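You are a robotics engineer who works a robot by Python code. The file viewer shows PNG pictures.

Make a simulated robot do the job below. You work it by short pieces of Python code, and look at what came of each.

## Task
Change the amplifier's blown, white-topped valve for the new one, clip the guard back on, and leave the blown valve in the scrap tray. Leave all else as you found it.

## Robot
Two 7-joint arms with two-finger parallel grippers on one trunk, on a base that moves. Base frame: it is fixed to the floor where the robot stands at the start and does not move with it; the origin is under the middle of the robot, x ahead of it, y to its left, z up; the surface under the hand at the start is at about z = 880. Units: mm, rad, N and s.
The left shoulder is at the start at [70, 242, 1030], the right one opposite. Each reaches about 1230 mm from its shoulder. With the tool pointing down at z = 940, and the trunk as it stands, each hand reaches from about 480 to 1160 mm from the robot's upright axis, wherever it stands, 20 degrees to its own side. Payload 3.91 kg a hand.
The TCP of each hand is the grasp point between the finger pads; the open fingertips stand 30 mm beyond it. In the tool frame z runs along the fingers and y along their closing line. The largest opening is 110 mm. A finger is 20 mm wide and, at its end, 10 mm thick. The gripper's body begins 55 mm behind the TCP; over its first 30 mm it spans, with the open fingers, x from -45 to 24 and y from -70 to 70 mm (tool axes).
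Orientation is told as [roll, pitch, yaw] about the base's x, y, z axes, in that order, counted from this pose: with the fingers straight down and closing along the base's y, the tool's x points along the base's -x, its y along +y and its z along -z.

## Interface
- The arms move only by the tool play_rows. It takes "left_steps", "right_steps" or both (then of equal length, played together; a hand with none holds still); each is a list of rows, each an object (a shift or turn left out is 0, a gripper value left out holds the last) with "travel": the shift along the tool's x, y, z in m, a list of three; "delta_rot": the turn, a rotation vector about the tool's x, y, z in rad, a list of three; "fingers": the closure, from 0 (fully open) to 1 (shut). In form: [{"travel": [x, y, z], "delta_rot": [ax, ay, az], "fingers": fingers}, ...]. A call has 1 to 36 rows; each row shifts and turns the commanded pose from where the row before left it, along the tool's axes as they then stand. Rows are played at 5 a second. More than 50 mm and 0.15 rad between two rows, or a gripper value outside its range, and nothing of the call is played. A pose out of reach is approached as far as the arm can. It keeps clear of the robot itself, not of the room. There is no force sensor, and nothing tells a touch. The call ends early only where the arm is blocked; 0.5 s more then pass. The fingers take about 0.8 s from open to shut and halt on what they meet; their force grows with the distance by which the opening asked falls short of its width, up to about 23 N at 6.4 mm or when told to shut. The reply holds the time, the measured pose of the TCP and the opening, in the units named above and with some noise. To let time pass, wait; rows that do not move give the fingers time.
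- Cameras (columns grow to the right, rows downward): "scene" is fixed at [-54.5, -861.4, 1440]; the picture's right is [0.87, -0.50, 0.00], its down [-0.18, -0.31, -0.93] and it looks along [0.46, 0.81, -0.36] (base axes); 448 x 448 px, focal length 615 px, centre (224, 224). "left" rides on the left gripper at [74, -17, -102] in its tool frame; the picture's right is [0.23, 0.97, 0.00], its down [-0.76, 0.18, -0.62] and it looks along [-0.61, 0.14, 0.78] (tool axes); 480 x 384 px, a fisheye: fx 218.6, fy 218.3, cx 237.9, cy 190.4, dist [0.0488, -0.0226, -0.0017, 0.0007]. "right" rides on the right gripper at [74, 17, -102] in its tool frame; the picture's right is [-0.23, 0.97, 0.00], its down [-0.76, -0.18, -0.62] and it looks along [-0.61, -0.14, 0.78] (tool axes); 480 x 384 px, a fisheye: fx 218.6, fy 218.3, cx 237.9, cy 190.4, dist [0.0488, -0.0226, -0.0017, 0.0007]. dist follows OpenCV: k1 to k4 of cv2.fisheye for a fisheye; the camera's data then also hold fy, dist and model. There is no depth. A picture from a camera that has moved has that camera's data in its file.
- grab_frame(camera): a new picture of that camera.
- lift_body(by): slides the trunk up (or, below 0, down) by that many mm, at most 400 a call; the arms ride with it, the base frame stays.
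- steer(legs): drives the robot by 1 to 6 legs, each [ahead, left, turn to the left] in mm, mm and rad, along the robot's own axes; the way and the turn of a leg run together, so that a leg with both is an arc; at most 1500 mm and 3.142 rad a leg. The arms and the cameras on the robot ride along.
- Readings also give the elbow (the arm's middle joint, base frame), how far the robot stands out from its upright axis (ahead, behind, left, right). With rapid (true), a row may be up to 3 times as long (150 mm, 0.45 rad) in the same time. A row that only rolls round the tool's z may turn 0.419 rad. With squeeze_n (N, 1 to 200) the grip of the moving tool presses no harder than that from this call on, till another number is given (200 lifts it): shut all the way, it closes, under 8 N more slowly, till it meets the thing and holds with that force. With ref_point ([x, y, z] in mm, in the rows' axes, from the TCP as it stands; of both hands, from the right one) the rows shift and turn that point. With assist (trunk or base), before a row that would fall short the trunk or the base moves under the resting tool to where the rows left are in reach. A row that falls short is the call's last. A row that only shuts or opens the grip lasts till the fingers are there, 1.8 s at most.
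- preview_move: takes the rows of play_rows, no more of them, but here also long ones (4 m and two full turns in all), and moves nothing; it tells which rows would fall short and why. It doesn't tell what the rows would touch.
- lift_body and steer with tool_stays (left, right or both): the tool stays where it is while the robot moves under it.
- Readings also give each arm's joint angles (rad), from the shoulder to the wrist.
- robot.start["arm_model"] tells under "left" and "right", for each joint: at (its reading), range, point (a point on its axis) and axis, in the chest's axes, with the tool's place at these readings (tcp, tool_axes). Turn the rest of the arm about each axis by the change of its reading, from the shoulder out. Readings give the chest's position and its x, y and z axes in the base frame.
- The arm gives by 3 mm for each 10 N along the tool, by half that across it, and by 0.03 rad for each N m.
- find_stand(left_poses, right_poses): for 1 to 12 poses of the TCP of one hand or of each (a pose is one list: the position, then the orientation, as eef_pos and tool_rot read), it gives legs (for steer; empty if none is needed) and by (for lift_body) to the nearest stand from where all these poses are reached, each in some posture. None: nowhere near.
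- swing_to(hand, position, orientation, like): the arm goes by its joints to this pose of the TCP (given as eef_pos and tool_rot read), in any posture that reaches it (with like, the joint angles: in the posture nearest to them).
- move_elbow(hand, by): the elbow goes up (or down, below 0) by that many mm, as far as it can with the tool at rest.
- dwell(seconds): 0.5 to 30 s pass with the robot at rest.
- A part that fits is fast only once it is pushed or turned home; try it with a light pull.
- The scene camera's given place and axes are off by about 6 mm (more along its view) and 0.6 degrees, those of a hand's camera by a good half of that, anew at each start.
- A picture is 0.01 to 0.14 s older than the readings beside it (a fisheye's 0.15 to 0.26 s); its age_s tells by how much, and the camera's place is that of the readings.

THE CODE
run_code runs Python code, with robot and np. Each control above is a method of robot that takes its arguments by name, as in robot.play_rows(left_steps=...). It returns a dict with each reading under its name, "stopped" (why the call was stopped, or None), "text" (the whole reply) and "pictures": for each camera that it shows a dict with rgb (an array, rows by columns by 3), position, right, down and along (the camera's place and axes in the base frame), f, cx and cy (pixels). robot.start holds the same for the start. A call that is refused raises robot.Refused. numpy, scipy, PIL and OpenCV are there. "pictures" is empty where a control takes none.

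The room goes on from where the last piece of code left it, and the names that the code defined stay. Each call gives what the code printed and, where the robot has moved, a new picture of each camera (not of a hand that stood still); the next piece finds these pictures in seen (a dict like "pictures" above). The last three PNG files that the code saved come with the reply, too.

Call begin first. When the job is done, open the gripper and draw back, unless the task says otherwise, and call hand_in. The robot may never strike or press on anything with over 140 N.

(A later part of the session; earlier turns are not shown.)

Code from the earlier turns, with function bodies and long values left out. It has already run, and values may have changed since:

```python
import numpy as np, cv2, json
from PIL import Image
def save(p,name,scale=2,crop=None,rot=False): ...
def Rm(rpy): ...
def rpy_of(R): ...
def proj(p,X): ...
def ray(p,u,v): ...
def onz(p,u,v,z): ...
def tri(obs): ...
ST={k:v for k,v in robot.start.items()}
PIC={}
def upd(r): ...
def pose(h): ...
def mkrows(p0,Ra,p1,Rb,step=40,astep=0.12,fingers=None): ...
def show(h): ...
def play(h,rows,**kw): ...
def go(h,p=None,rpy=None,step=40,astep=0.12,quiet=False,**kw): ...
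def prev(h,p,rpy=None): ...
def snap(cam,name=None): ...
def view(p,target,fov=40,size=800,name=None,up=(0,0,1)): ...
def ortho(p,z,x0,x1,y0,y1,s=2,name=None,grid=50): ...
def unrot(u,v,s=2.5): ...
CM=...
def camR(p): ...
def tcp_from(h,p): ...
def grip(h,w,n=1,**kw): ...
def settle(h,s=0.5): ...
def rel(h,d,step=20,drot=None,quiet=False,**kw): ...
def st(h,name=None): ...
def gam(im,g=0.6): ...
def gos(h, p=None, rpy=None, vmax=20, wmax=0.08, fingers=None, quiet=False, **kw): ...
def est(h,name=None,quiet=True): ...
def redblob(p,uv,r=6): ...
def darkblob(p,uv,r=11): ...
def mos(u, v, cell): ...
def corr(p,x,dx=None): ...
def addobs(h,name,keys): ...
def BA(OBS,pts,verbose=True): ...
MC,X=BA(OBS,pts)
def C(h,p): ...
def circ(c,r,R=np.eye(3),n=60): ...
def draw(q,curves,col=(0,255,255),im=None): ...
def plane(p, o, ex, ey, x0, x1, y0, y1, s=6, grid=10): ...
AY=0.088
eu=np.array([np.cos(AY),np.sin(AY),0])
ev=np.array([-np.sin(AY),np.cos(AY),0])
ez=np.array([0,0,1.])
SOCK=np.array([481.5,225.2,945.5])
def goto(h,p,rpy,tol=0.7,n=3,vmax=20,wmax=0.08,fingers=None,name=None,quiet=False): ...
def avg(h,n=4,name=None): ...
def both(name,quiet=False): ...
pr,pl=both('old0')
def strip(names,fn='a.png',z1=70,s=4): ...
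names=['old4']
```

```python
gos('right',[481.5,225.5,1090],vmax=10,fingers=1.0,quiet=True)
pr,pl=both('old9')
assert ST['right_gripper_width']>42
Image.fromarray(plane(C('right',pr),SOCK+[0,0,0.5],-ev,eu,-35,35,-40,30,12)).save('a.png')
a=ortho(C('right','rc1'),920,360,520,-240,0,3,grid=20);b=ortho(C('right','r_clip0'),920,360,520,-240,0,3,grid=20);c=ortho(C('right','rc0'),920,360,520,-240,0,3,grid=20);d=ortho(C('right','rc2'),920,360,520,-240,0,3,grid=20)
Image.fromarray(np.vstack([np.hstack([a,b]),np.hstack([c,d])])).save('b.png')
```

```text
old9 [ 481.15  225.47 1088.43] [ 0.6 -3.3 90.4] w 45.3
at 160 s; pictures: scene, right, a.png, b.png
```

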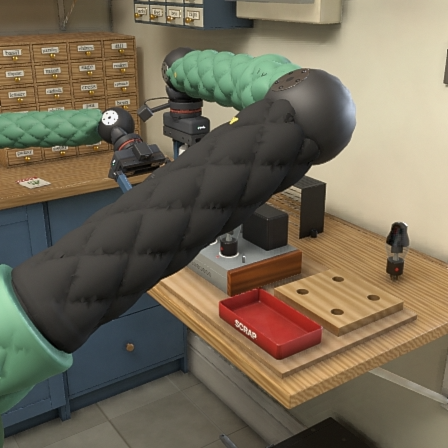

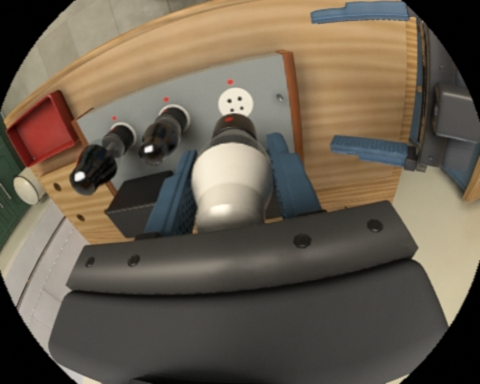

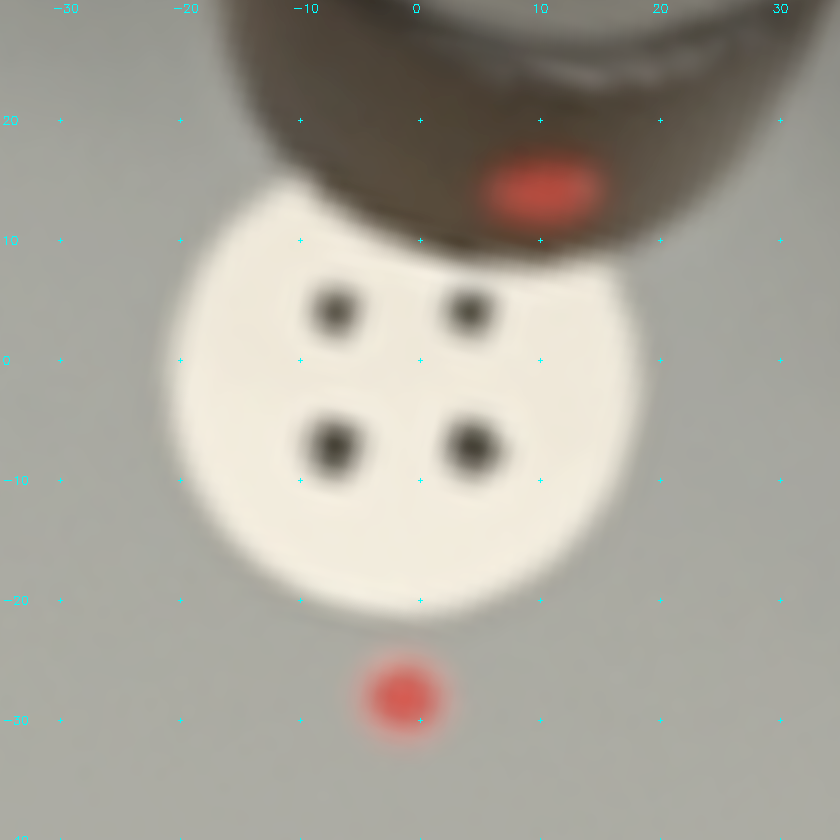

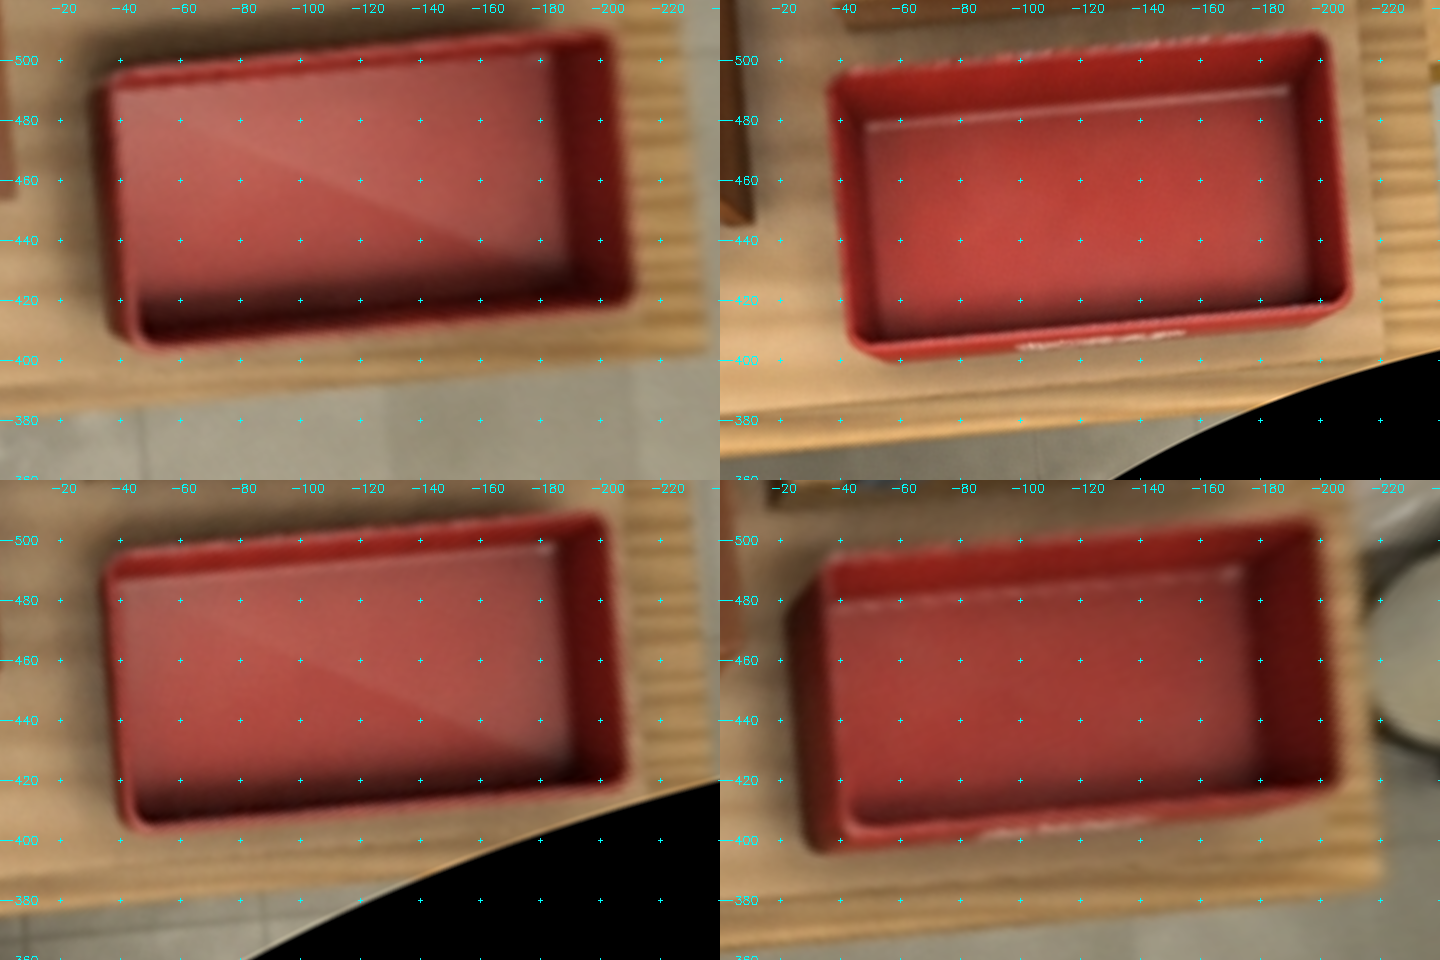

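```python
TRAY=np.array([456.3,-122.3,895.])
gos('right',[415,219,1065],[0,0,AY],vmax=20,fingers=1.0,quiet=True)
gos('right',[445,-110,1060],[0,0,AY],vmax=30,fingers=1.0)
assert ST['right_gripper_width']>42
Rt=Rm([0,0.62,AY-np.pi/2]); zt=Rt[:,2]; print(zt)
G0=TRAY+ev*(62-36)+ez*62
prev('right',G0-9.5*zt+[0,0,60],Rt)
```

```text
right [ 444.5 -108.4 1060.7] [0.0, -0.003, 0.09] w 45.3 q [2.08, 0.763, -1.686, 2.117, -1.143, 1.583, -1.895] elb [284.8, -588.5, 1229.9] t 165.3
[-0.05  0.58 -0.81]
every row is in reach
at 165 s; pictures: scene, right
```

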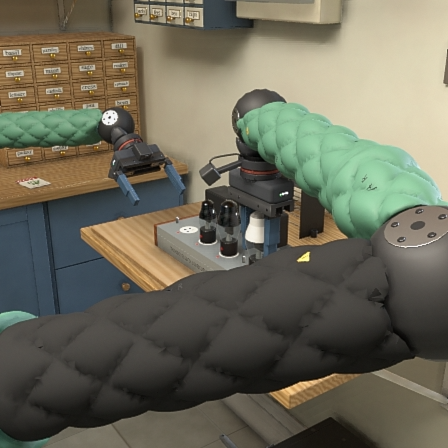

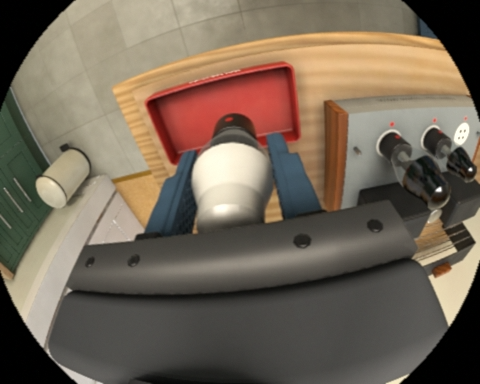

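```python
gos('right',G0-9.5*zt+[0,0,70],Rt,vmax=20,wmax=0.12,fingers=1.0)
t,R,p=goto('right',G0-9.5*zt+[0,0,15],Rt,vmax=15,fingers=1.0,name='tr0',n=2)
q=view(C('right',p),TRAY+[0,0,20],80,900)
def rect(c,a,b): 
    P_=[c+eu*a*i+ev*b*j for i,j in [(1,1),(1,-1),(-1,-1),(-1,1),(1,1)]]
    return np.vstack([np.linspace(P_[i],P_[i+1],10) for i in range(4)])
Image.fromarray(draw(q,[rect(TRAY+[0,0,24],46.5,84),rect(TRAY,43.5,81)])).save('a.png')
save(snap('scene'),'b.png',5,(200,200,360,370))
```

```text
right [ 454.4 -103.2 1032.7] [-0.002, 0.617, -1.486] w 45.3 q [2.082, 0.946, -1.822, 2.15, -0.909, 1.016, -0.59] elb [228.0, -660.6, 1189.8] t 169.7
tr0 right [ 454.1  -102.18  980.12] [   -4.1   621.3 -1485.6] w 45.3 q [2.028, 0.951, -1.868, 2.182, -0.977, 0.949, -0.595]
at 173 s; pictures: scene, right, a.png, b.png
```

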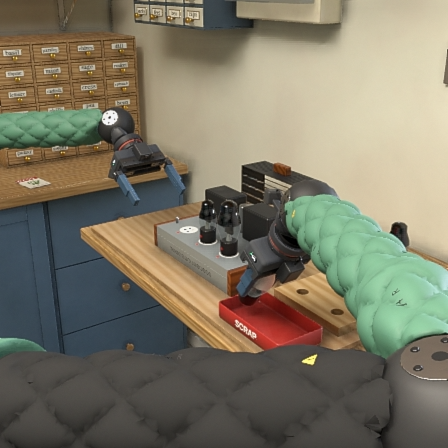

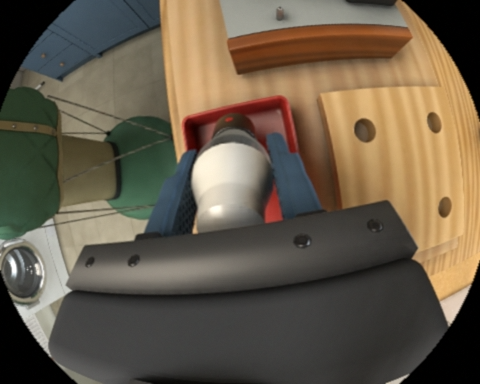

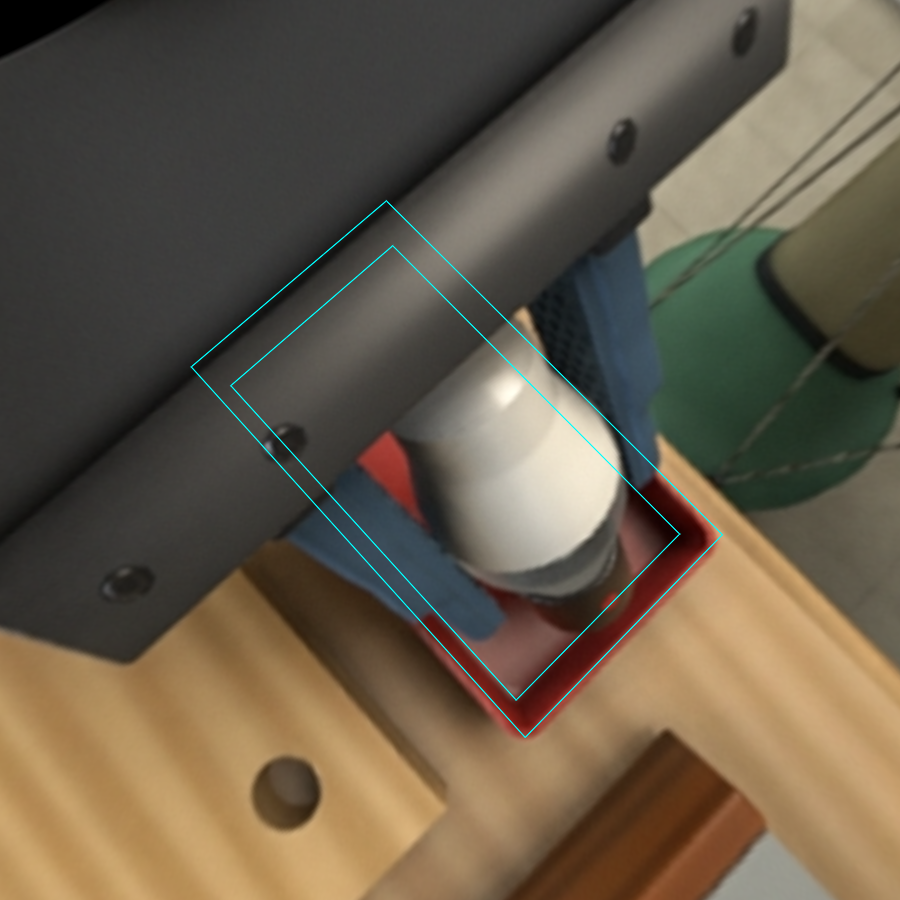

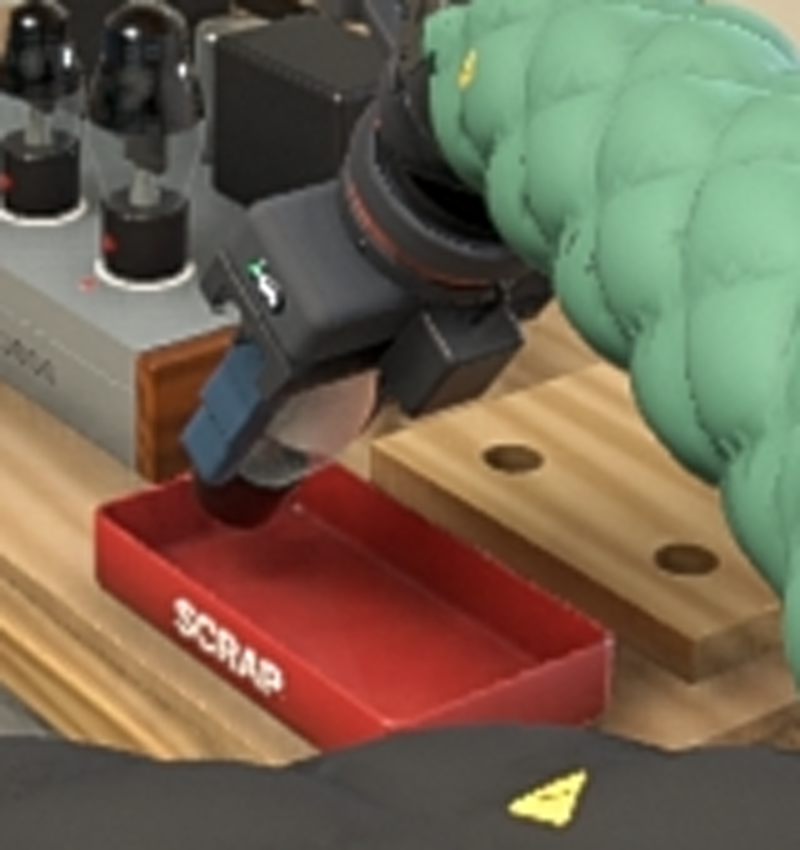

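```python
def Gof(a):
    a=np.radians(a); a1=np.radians(54.5)
    if a<=a1: y=-(71*np.sin(a)-6*np.cos(a)); z=71*np.cos(a)+6*np.sin(a)
    else:
        y0=-(71*np.sin(a1)-6*np.cos(a1))+(57*np.sin(a1)-16*np.cos(a1)); y=y0-(57*np.sin(a)-16*np.cos(a)); z=57*np.cos(a)+16*np.sin(a)
    return TRAY+ev*(62+y)+ez*z
def path(h,pts_,fingers=None,**kw):
    p0,R=pose(h); rows=[]
    for a,b in zip(pts_[:-1],pts_[1:]):
        row={'travel':[float(x) for x in R.T@(np.array(b)-a)/1000]}
        if fingers is not None: row['fingers']=fingers
        rows.append(row)
    return play(h,rows,**kw)
gos('right',Gof(35.5)-9.5*zt+[0,0,1],Rt,vmax=4,fingers=1.0)
play('right',[{'fingers':1.0}],squeeze_n=7)
path('right',[Gof(35.5)+[0,0,1]]+[Gof(a) for a in np.arange(37,56,2.)],fingers=1.0)
t,R,p=est('right','tr1',quiet=False); print(Gof(55)-9.5*zt)
save(snap('scene'),'b.png',5,(200,200,360,370))
```

```text
right [ 454.5 -102.2  964.6] [0.008, 0.622, -1.481] w 45.3 q [2.011, 0.953, -1.887, 2.192, -1.012, 0.92, -0.599] elb [235.8, -664.2, 1164.8] t 174.6
tr1 right [ 456.91 -120.66  948.5 ] [    7.    622.9 -1480. ] w 45.7
[ 456.15 -120.55  948.53]
at 178 s; pictures: scene, right, b.png
```

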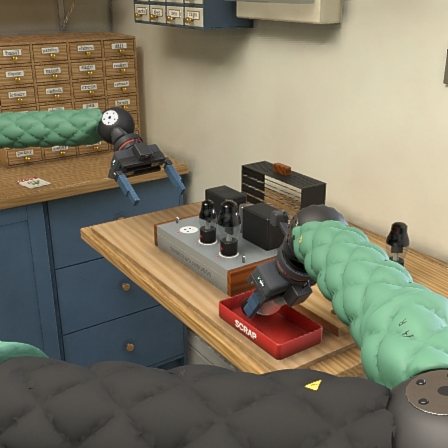

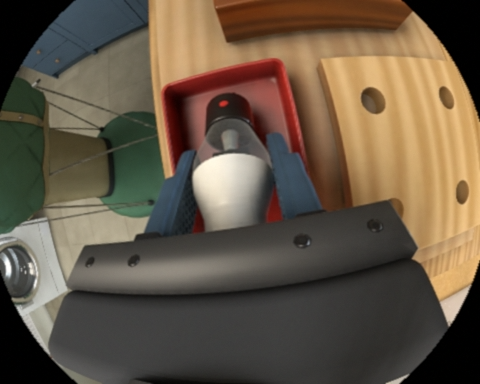

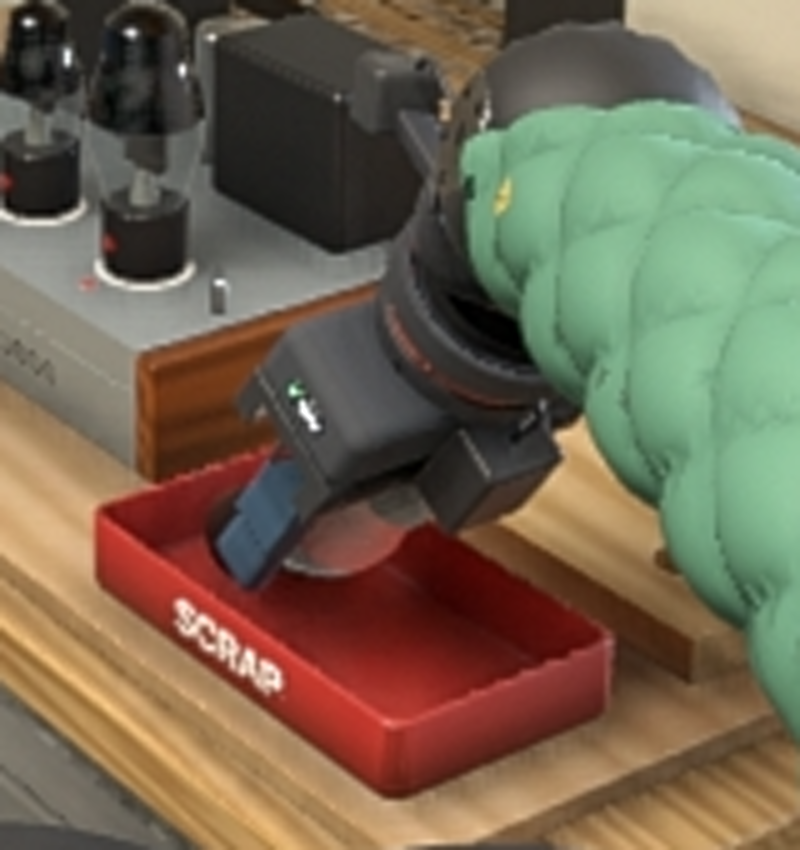

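```python
path('right',[Gof(a) for a in np.arange(55,80,2.)],fingers=1.0)
t,R,p=est('right','tr2',quiet=False); print(Gof(79)-9.5*zt)
save(snap('scene'),'b.png',5,(200,200,360,370))
save(p,'a.png',3,(100,0,380,260),rot=True)
```

```text
tr2 right [ 458.2  -136.28  928.2 ] [    6.4   622.3 -1480.7] w 45.7
[ 457.5  -135.87  929.31]
at 182 s; pictures: scene, right, b.png, a.png
```

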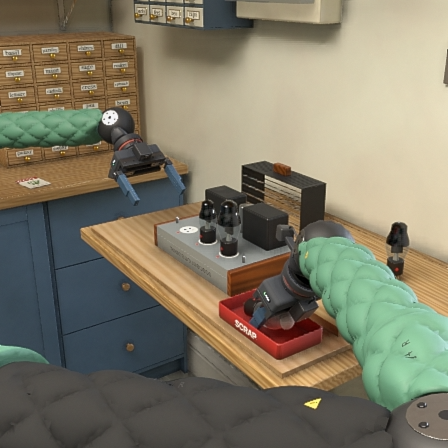

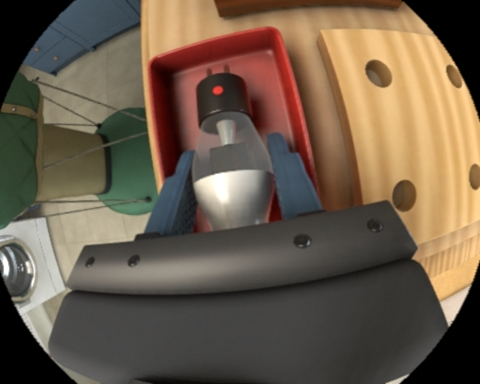

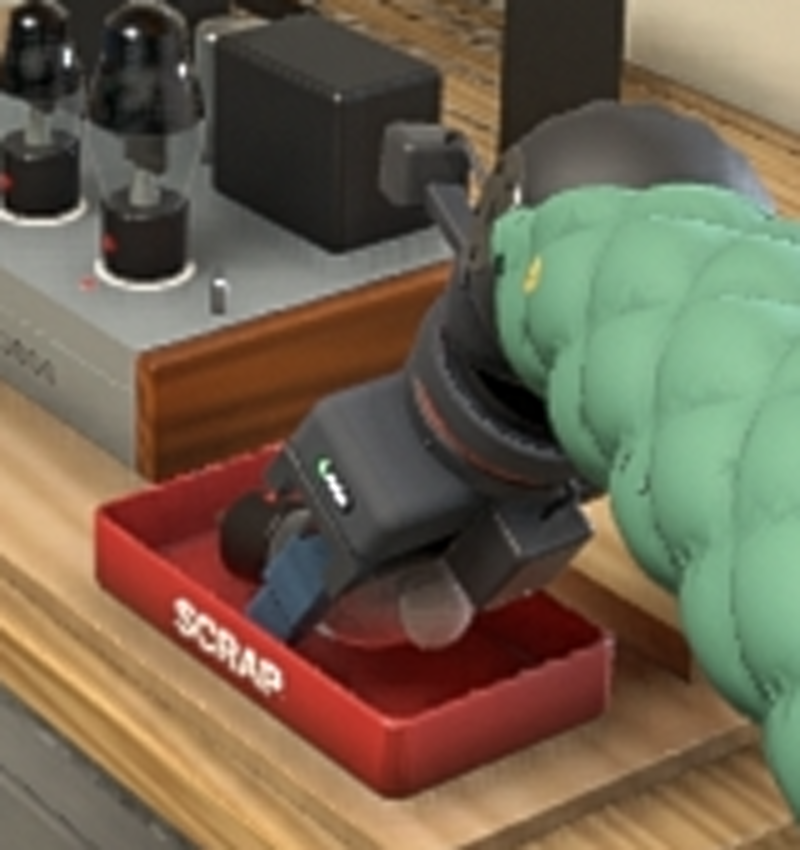

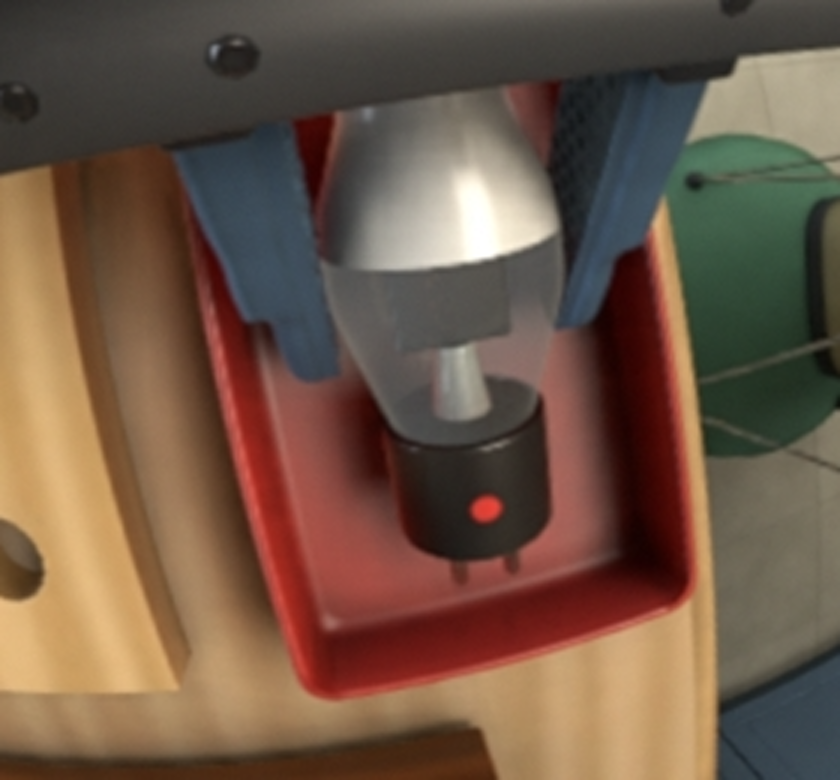

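```python
zc=t[2]
for i in range(5):
    path('right',[np.zeros(3),np.array([0,0,-1.5])],fingers=1.0); zc-=1.5
    t,R,p=est('right','tr3'); d=redblob(p,(218,88),8); print(round(zc,1),t,p['w'],d)
    if t[2]-zc>1.5: break
save(snap('scene'),'b.png',5,(200,200,360,370))
```

```text
926.7 [ 459.34 -136.52  927.15] 45.7 [216.53  89.32]
925.2 [ 458.52 -136.52  926.25] 45.7 [215.96  89.04]
923.7 [ 458.57 -137.23  927.02] 45.7 [215.91  88.97]
at 184 s; pictures: scene, b.png
```

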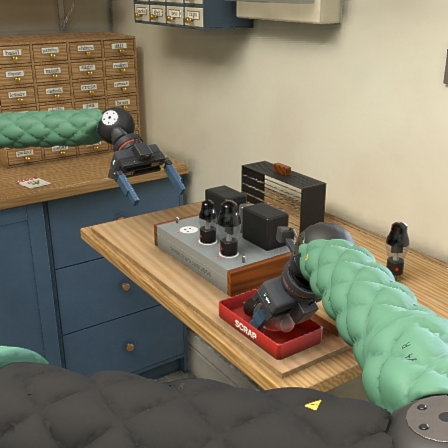

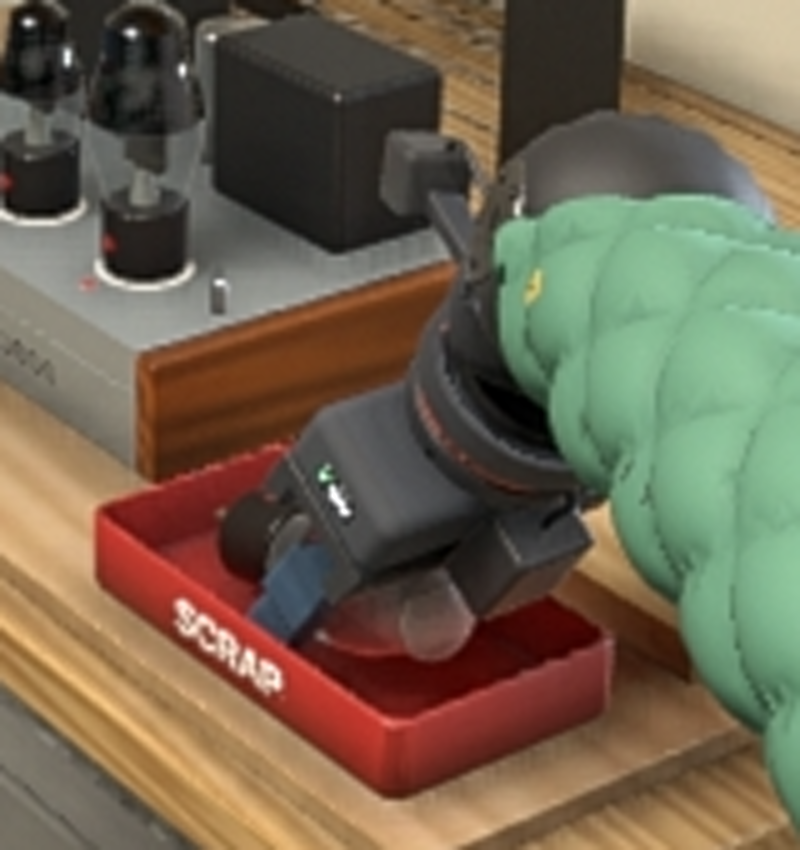

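```python
path('right',[np.zeros(3),np.array([0,0,1.5]),np.array([0,0,3.0])],fingers=1.0)
grip('right',52)
t,R,p=est('right','tr4',quiet=False)
rel('right',[0,0,12],step=4,quiet=True)
rel('right',[0,0,90],step=12)
t,R,p=est('right','tr5',quiet=False)
save(snap('scene'),'b.png',5,(200,200,360,370))
```

```text
tr4 right [ 458.47 -136.47  927.21] [    2.7   616.7 -1481.9] w 51.9
right [ 458.4 -137.  1028.8] [0.003, 0.616, -1.483] w 51.9 q [2.082, 1.005, -1.833, 2.149, -0.902, 1.052, -0.644] elb [205.7, -680.6, 1175.9] t 189.6
tr5 right [ 458.19 -136.61 1028.67] [    3.5   616.8 -1481.8] w 51.9
at 190 s; pictures: scene, right, b.png
```

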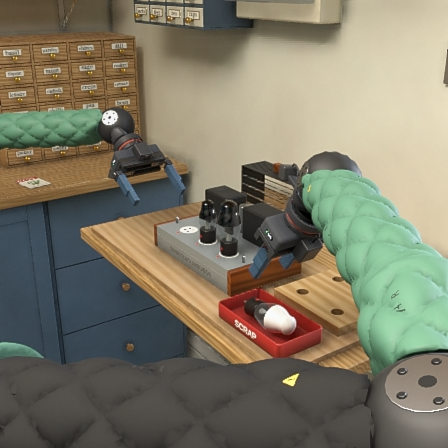

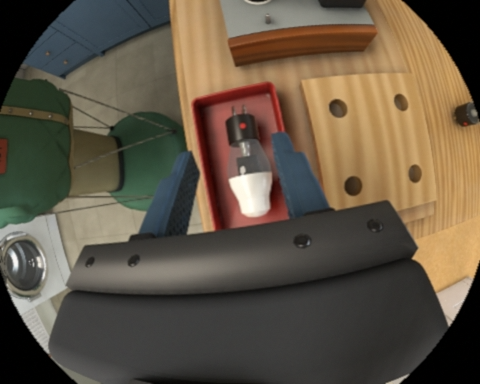

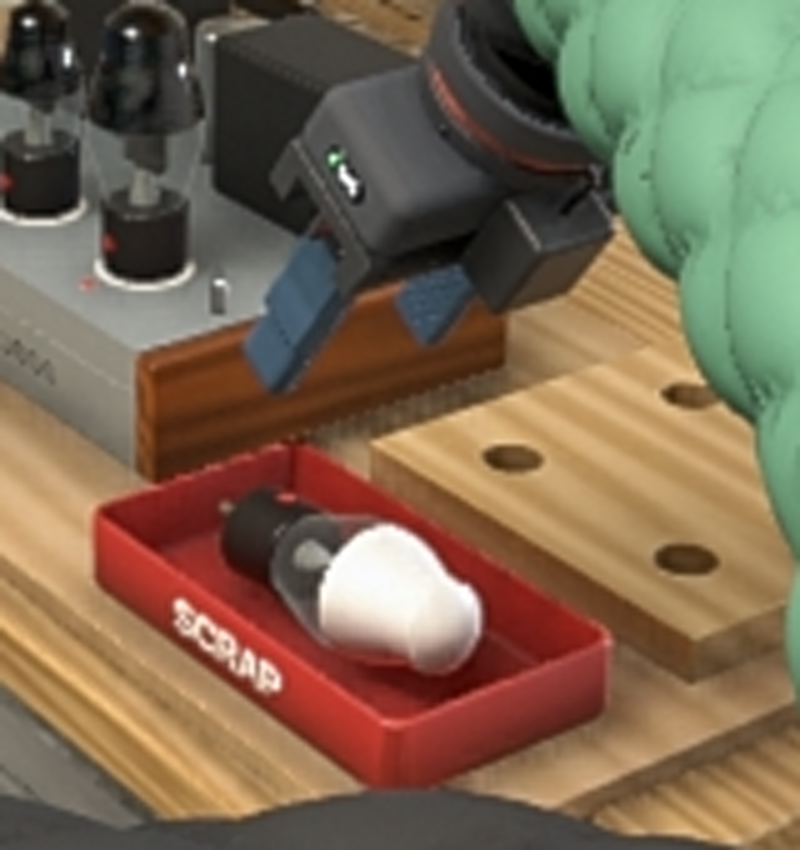

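```python
grip('right',80,squeeze_n=16)
NV=np.array([791,-69,893.])
gos('right',[620,-130,1110],[0,0.1,-0.5],vmax=45,wmax=0.14)
ims=[]
for i,(yw,back) in enumerate([(-0.4,25),(0.35,25),(1.0,25)]):
    d=np.array([np.cos(yw),np.sin(yw),0])
    prev('right',NV-d*back+[0,0,160],[0,0,yw])
    gos('right',NV-d*back+[0,0,160],[0,0,yw],vmax=40,wmax=0.14)
    t,R,_=est('right'); p=avg('right',3,'nv%d'%i)
    q=view(C('right',p),NV+[0,0,40],30,500)
    ims.append(draw(q,[circ(NV,16),circ(NV+[0,0,28],16),circ(NV+[0,0,57],23),circ(NV+[0,0,101],15.3)],im=gam(q['rgb'],0.7)))
Image.fromarray(np.hstack(ims)).save('a.png')
```

```text
right [ 618.6 -129.  1110.6] [-0.003, 0.097, -0.501] w 79.6 q [2.094, 0.635, -1.78, 1.642, -1.058, 1.658, -1.653] elb [320.1, -535.2, 1252.3] t 193.7
every row is in reach
right [ 769.2  -58.6 1053.7] [0.002, 0.0, -0.399] w 79.6 q [1.969, 0.384, -1.81, 1.26, -1.201, 1.599, -1.902] elb [399.8, -411.8, 1218.5] t 195.5
every row is in reach
right [ 766.5  -77.5 1052.6] [-0.008, 0.002, 0.347] w 79.6 q [1.929, 0.421, -1.74, 1.279, -1.262, 1.644, -2.642] elb [400.7, -430.3, 1202.6] t 198.2
right hand would fall short: row 3, 4 (row 3: joint 7 at its end (1 is at the shoulder); short by 3.0 mm and 0.122 rad; another posture of the arm reaches the last pose; with assist the robot looks for a place from which the rows are in reach)
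right [ 772.7  -84.8 1052.1] [-0.002, 0.002, 0.716] w 79.6 q [1.759, 0.426, -1.45, 1.264, -1.47, 1.806, -2.997] elb [421.1, -433.8, 1127.8] t 200.5
at 201 s; pictures: scene, right, a.png
```

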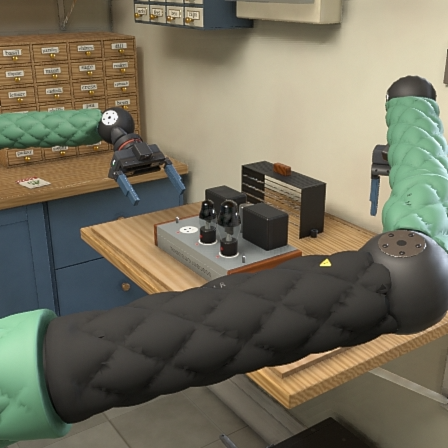

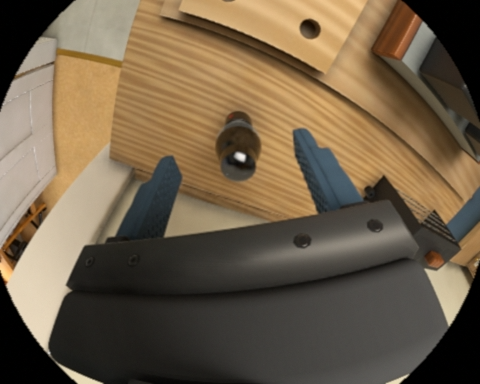

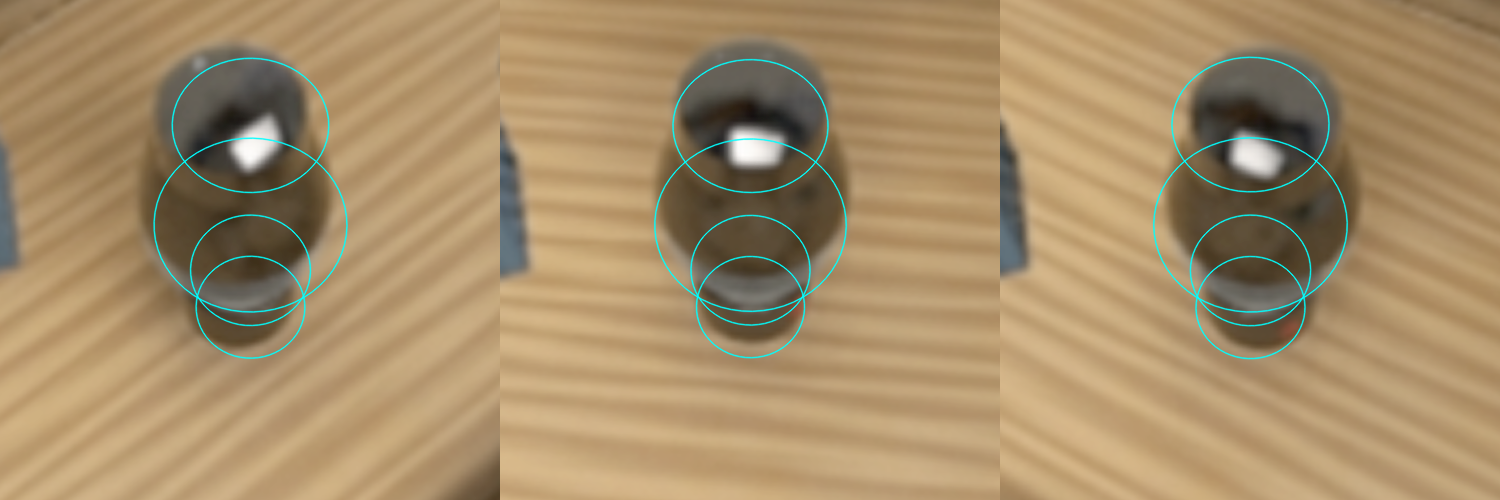

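```python
NV=np.array([797.3,-68.8,893.])
def cylhit(p,uv,c,r):
    d=ray(p,*uv); o=p['position']-c
    a=d[0]**2+d[1]**2;b=2*(o[0]*d[0]+o[1]*d[1]);cc=o[0]**2+o[1]**2-r*r
    s=(-b-np.sqrt(max(b*b-4*a*cc,0)))/(2*a); X=o+s*d
    return X,np.arctan2(-X[1],-X[0])
d=np.array([np.cos(0.6),np.sin(0.6),0])
gos('right',NV-d*75+[0,0,115],[0,-0.35,0.6],vmax=25)
t,R,_=est('right'); p=avg('right',4,'nv3')
ims=[]
for n in ['nv0','nv2','nv3']:
    q=view(C('right',n),NV+[0,0,45],40,500)
    ims.append(draw(q,[circ(NV,16),circ(NV+[0,0,57],23),circ(NV+[0,0,101],15.3)],im=gam(q['rgb'],0.7)))
Image.fromarray(np.hstack(ims)).save('a.png')
pc=C('right','nv3'); g=proj(pc,NV+[-16*np.cos(1.2),-16*np.sin(1.2),14])[0]
s=pc['rgb'].astype(float); u,v=int(g[0]),int(g[1]); w=s[v-8:v+9,u-8:u+9]; sc=w[...,0]/(w[...,1]+15); j,i=np.unravel_index(sc.argmax(),sc.shape)
b=(u-8+i,v-8+j); print(g,b,cylhit(pc,b,NV,16))
```

```text
right [ 736.6 -111.4 1009.2] [0.005, -0.353, 0.597] w 79.6 q [1.66, 0.642, -1.389, 1.613, -1.621, 1.468, -2.759] elb [372.6, -535.9, 1077.8] t 202.9
[230.57 135.9 ] (np.int64(233), np.int64(132)) (array([ -9.11, -13.15,  10.68]), np.float64(0.9650958378784118))
at 203 s; pictures: scene, right, a.png
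```

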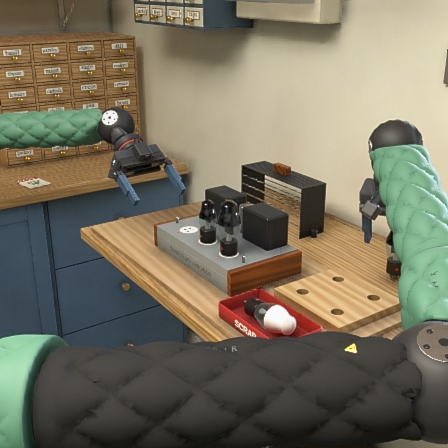

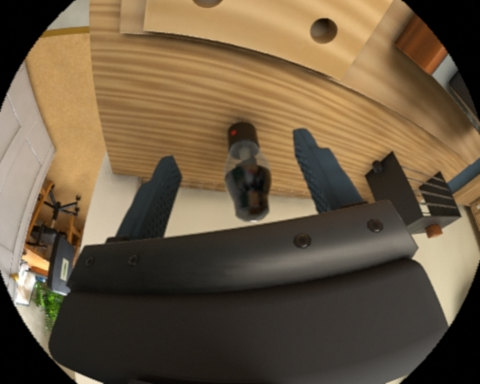

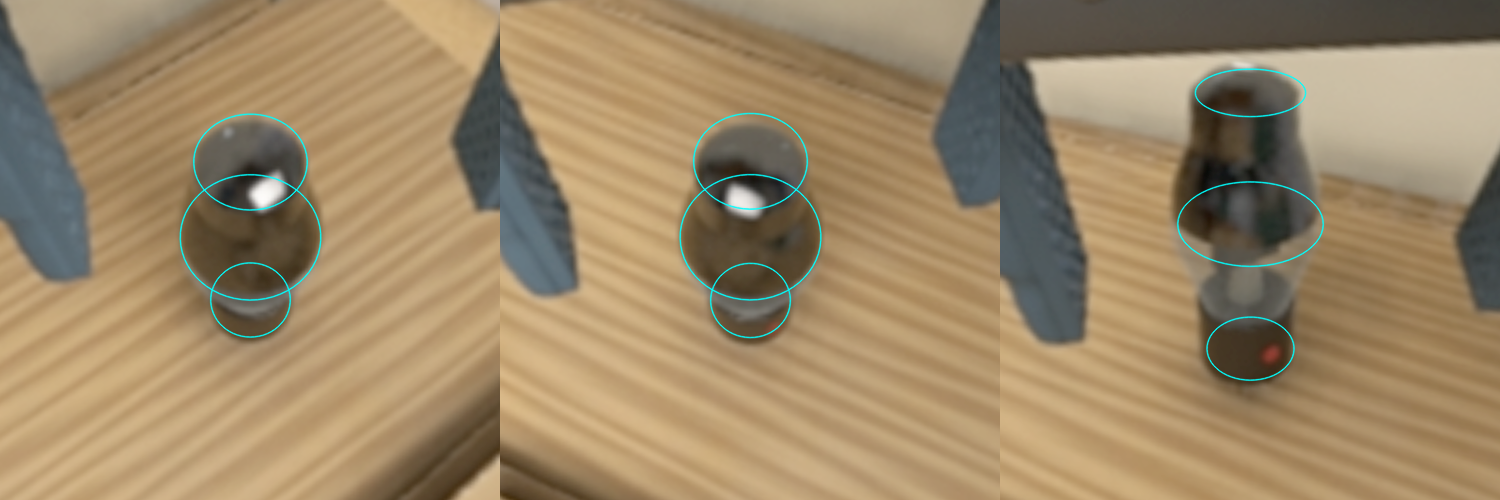

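```python
NV=np.array([796.4,-68.4,893.])
gos('right',[730,-100,1100],[0,0,0.3],vmax=30,wmax=0.12)
def roll(h,ang,fingers=None,wmax=0.3):
    n=int(np.ceil(1.5*abs(ang)/wmax)); s=np.linspace(0,1,n+1); s=3*s**2-2*s**3
    rows=[dict({'delta_rot':[0,0,float(-ang*d)]},**({'fingers':fingers} if fingers is not None else {})) for d in np.diff(s)]
    return rows
rows=roll('right',-3.0)
print(robot.preview_move(right_steps=rows)['text'])
play('right',rows); show('right')
rows=roll('right',1.3-2*np.pi-(0.3-3.0))
print(robot.preview_move(right_steps=rows)['text'])
play('right',rows); show('right')
prev('right',NV+[0,0,160],[0,0,1.05]);prev('right',NV+[0,0,66],[0,0,1.05])
```

```text
right [ 729.2 -102.7 1101.7] [0.003, -0.003, 0.299] w 79.6 q [1.845, 0.494, -1.487, 1.368, -1.375, 1.815, -2.527] elb [394.2, -466.7, 1166.5] t 205.0
every row is in reach
right [ 729.6 -101.2 1100.9] [-0.005, -0.001, -2.702] w 79.6 q [1.962, 0.49, -1.682, 1.37, -1.25, 1.705, 0.443] elb [383.1, -465.5, 1215.2] t 208.2
every row is in reach
right [ 730.9 -101.3 1101. ] [0.003, 0.0, 1.299] w 79.6 q [2.114, 0.456, -1.932, 1.363, -1.08, 1.573, 2.663] elb [355.6, -449.9, 1278.1] t 211.0
every row is in reach
every row is in reach
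at 211 s; pictures: scene, right
```

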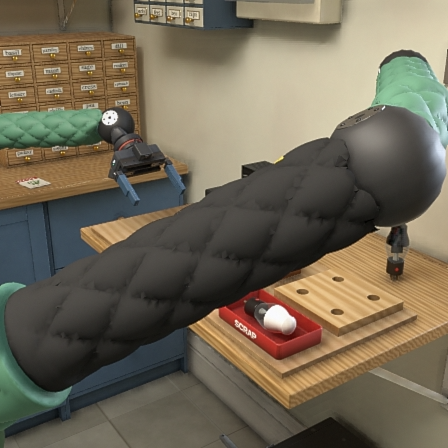

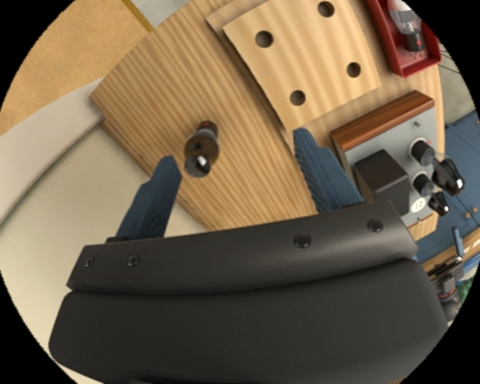

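```python
gos('right',NV+[0,0,190],[0,0,1.05],vmax=25)
t,R,p=goto('right',NV+[0,0,150],[0,0,1.05],vmax=15,name='n_above',n=2)
def toolview(p,h='right',tgt=(0,0,50),fov=50,size=600):
    # picture re-expressed in the tool frame (fixed mount)
    q=dict(p); q['position']=CM[h][0].copy(); q['right'],q['down'],q['along']=CM[h][1].T
    q=corr(q,MC[h]); return view(q,tgt,fov,size,up=(-1,0,0))
def tcam(p,h='right'):
    q=dict(p); q['position']=CM[h][0].copy(); q['right'],q['down'],q['along']=CM[h][1].T
    return corr(q,MC[h])
def vm(zb,x=0,y=0): return [circ([x,y,zb],16),circ([x,y,zb-57],23),circ([x,y,zb-99],15.3),np.array([[x+16,y,zb-13]])]
ims=[]
for n in ['v_above','n_above']:
    q=toolview(PIC[n],tgt=(0,0,100),fov=40); ims.append(draw(q,vm(150),im=gam(q['rgb'],0.7)))
Image.fromarray(np.hstack(ims)).save('a.png')
```

```text
right [ 796.9  -67.8 1082.7] [0.001, 0.001, 1.055] w 79.6 q [2.059, 0.321, -1.969, 1.138, -1.061, 1.564, 2.813] elb [390.0, -378.2, 1265.2] t 212.5
n_above right [ 796.27  -67.53 1044.7 ] [   2.3   -3.5 1047.7] w 79.6 q [2.028, 0.335, -1.977, 1.178, -1.082, 1.513, 2.838]
at 216 s; pictures: scene, right, a.png
```

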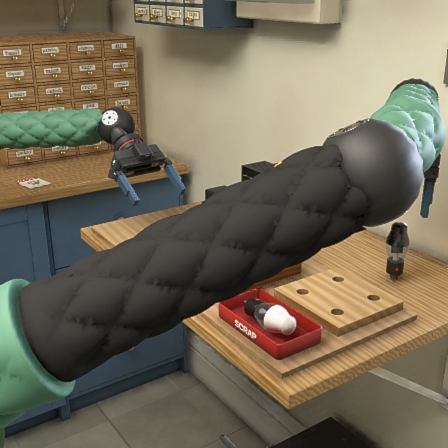

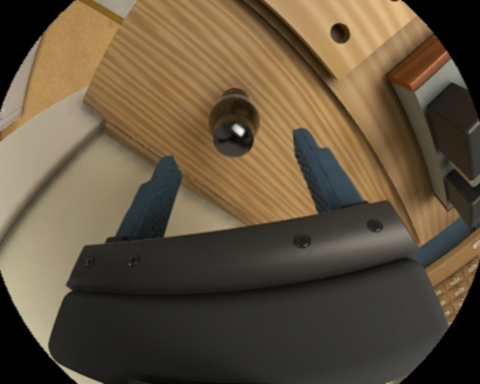

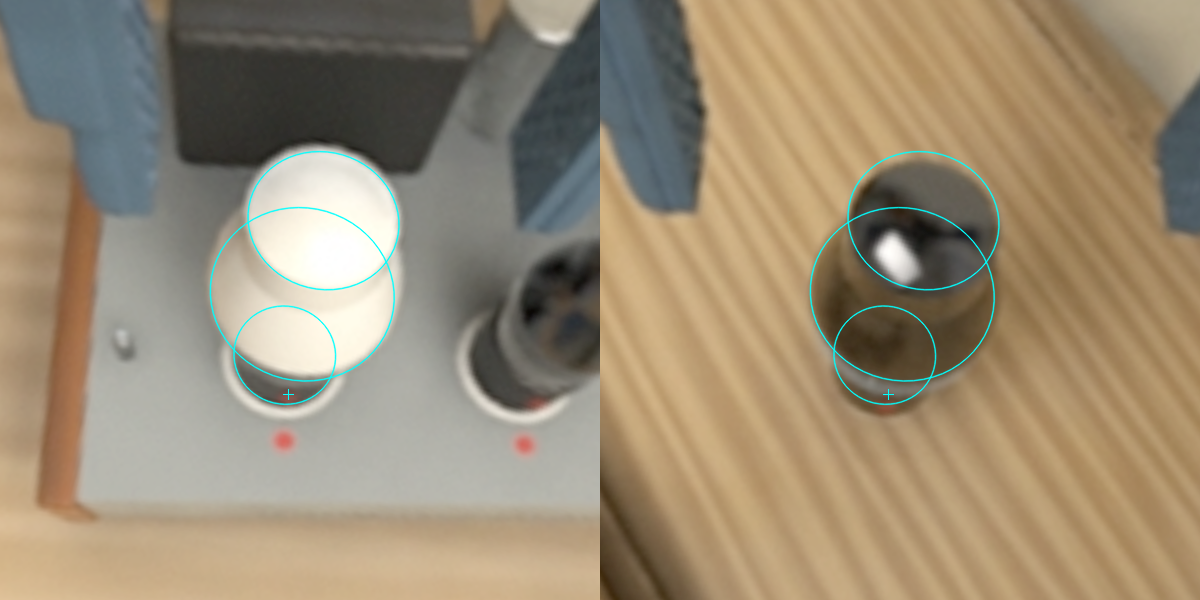

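```python
NY=1.05; dn=np.array([np.cos(NY),np.sin(NY),0])
NG=NV-1.5*dn
t,R,p=goto('right',NG+[0,0,66],[0,0,NY],vmax=10,name='n_around',n=2)
p=avg('right',4,'n_around')
def cmp(names,zb=66,fov=45,tgt=(0,0,30),fn='a.png',size=600):
    ims=[]
    for n in names:
        q=toolview(PIC[n],tgt=tgt,fov=fov,size=size); ims.append(draw(q,vm(zb),im=gam(q['rgb'],0.7)))
    Image.fromarray(np.hstack(ims)).save(fn)
cmp(['v_around','n_around'])
```

```text
n_around right [795.51 -70.48 958.06] [   1.1    0.4 1047.6] w 79.6 q [1.972, 0.349, -2.026, 1.239, -1.112, 1.412, 2.862]
at 221 s; pictures: scene, right, a.png
```

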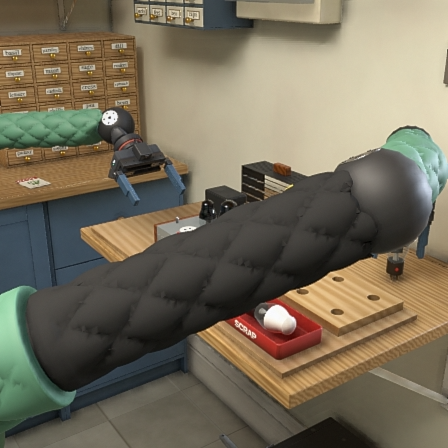

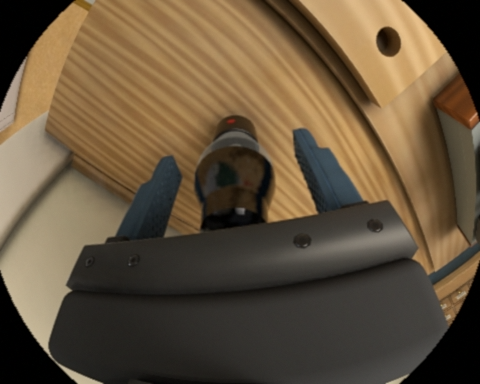

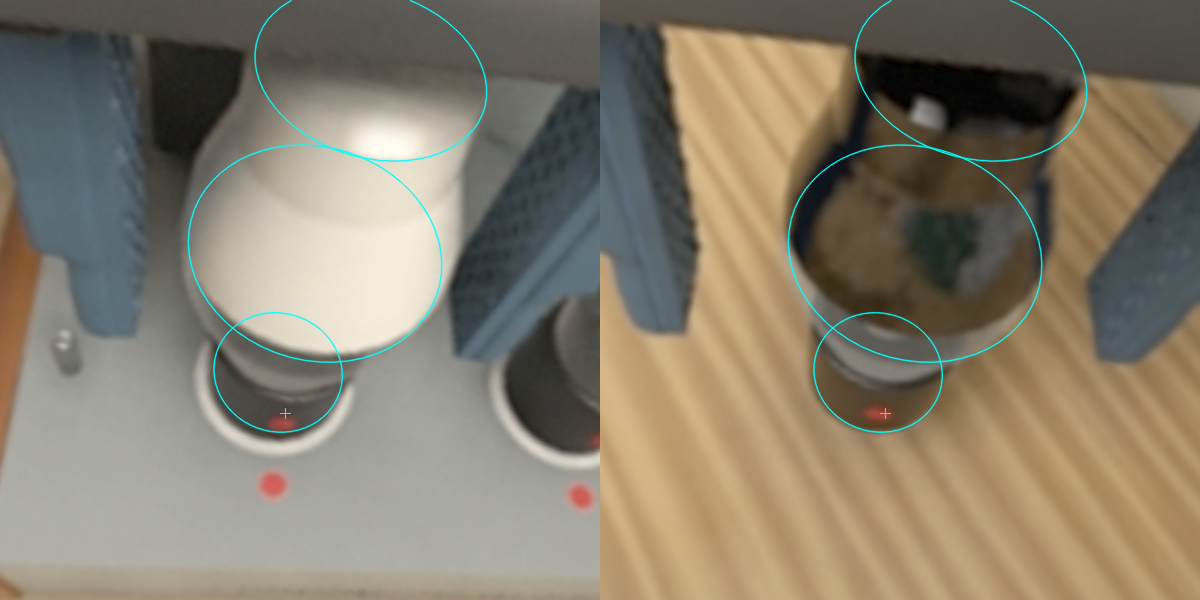

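```python
rel('right',dn*1.0+np.array([-dn[1],dn[0],0])*0.3+[0,0,0.7],drot=[0,0,-0.09])
grip('right',58)
t,R,p=est('right',quiet=False); p=avg('right',4,'n_around2')
cmp(['v_around','Rold8','n_around2'],fov=20,tgt=(0,0,55),size=500)
cmp(['v_around','Rold8','n_around2'],fn='b.png',size=500)
```

```text
right [796.6 -70.3 960.6] [0.002, 0.001, 0.963] w 79.6 q [1.977, 0.346, -2.035, 1.236, -1.103, 1.41, 2.946] elb [405.8, -392.0, 1219.4] t 221.5
 right [796.44 -70.36 959.74] [  2.8   4.6 962.6] w 58.7
at 223 s; pictures: scene, right, a.png, b.png
```

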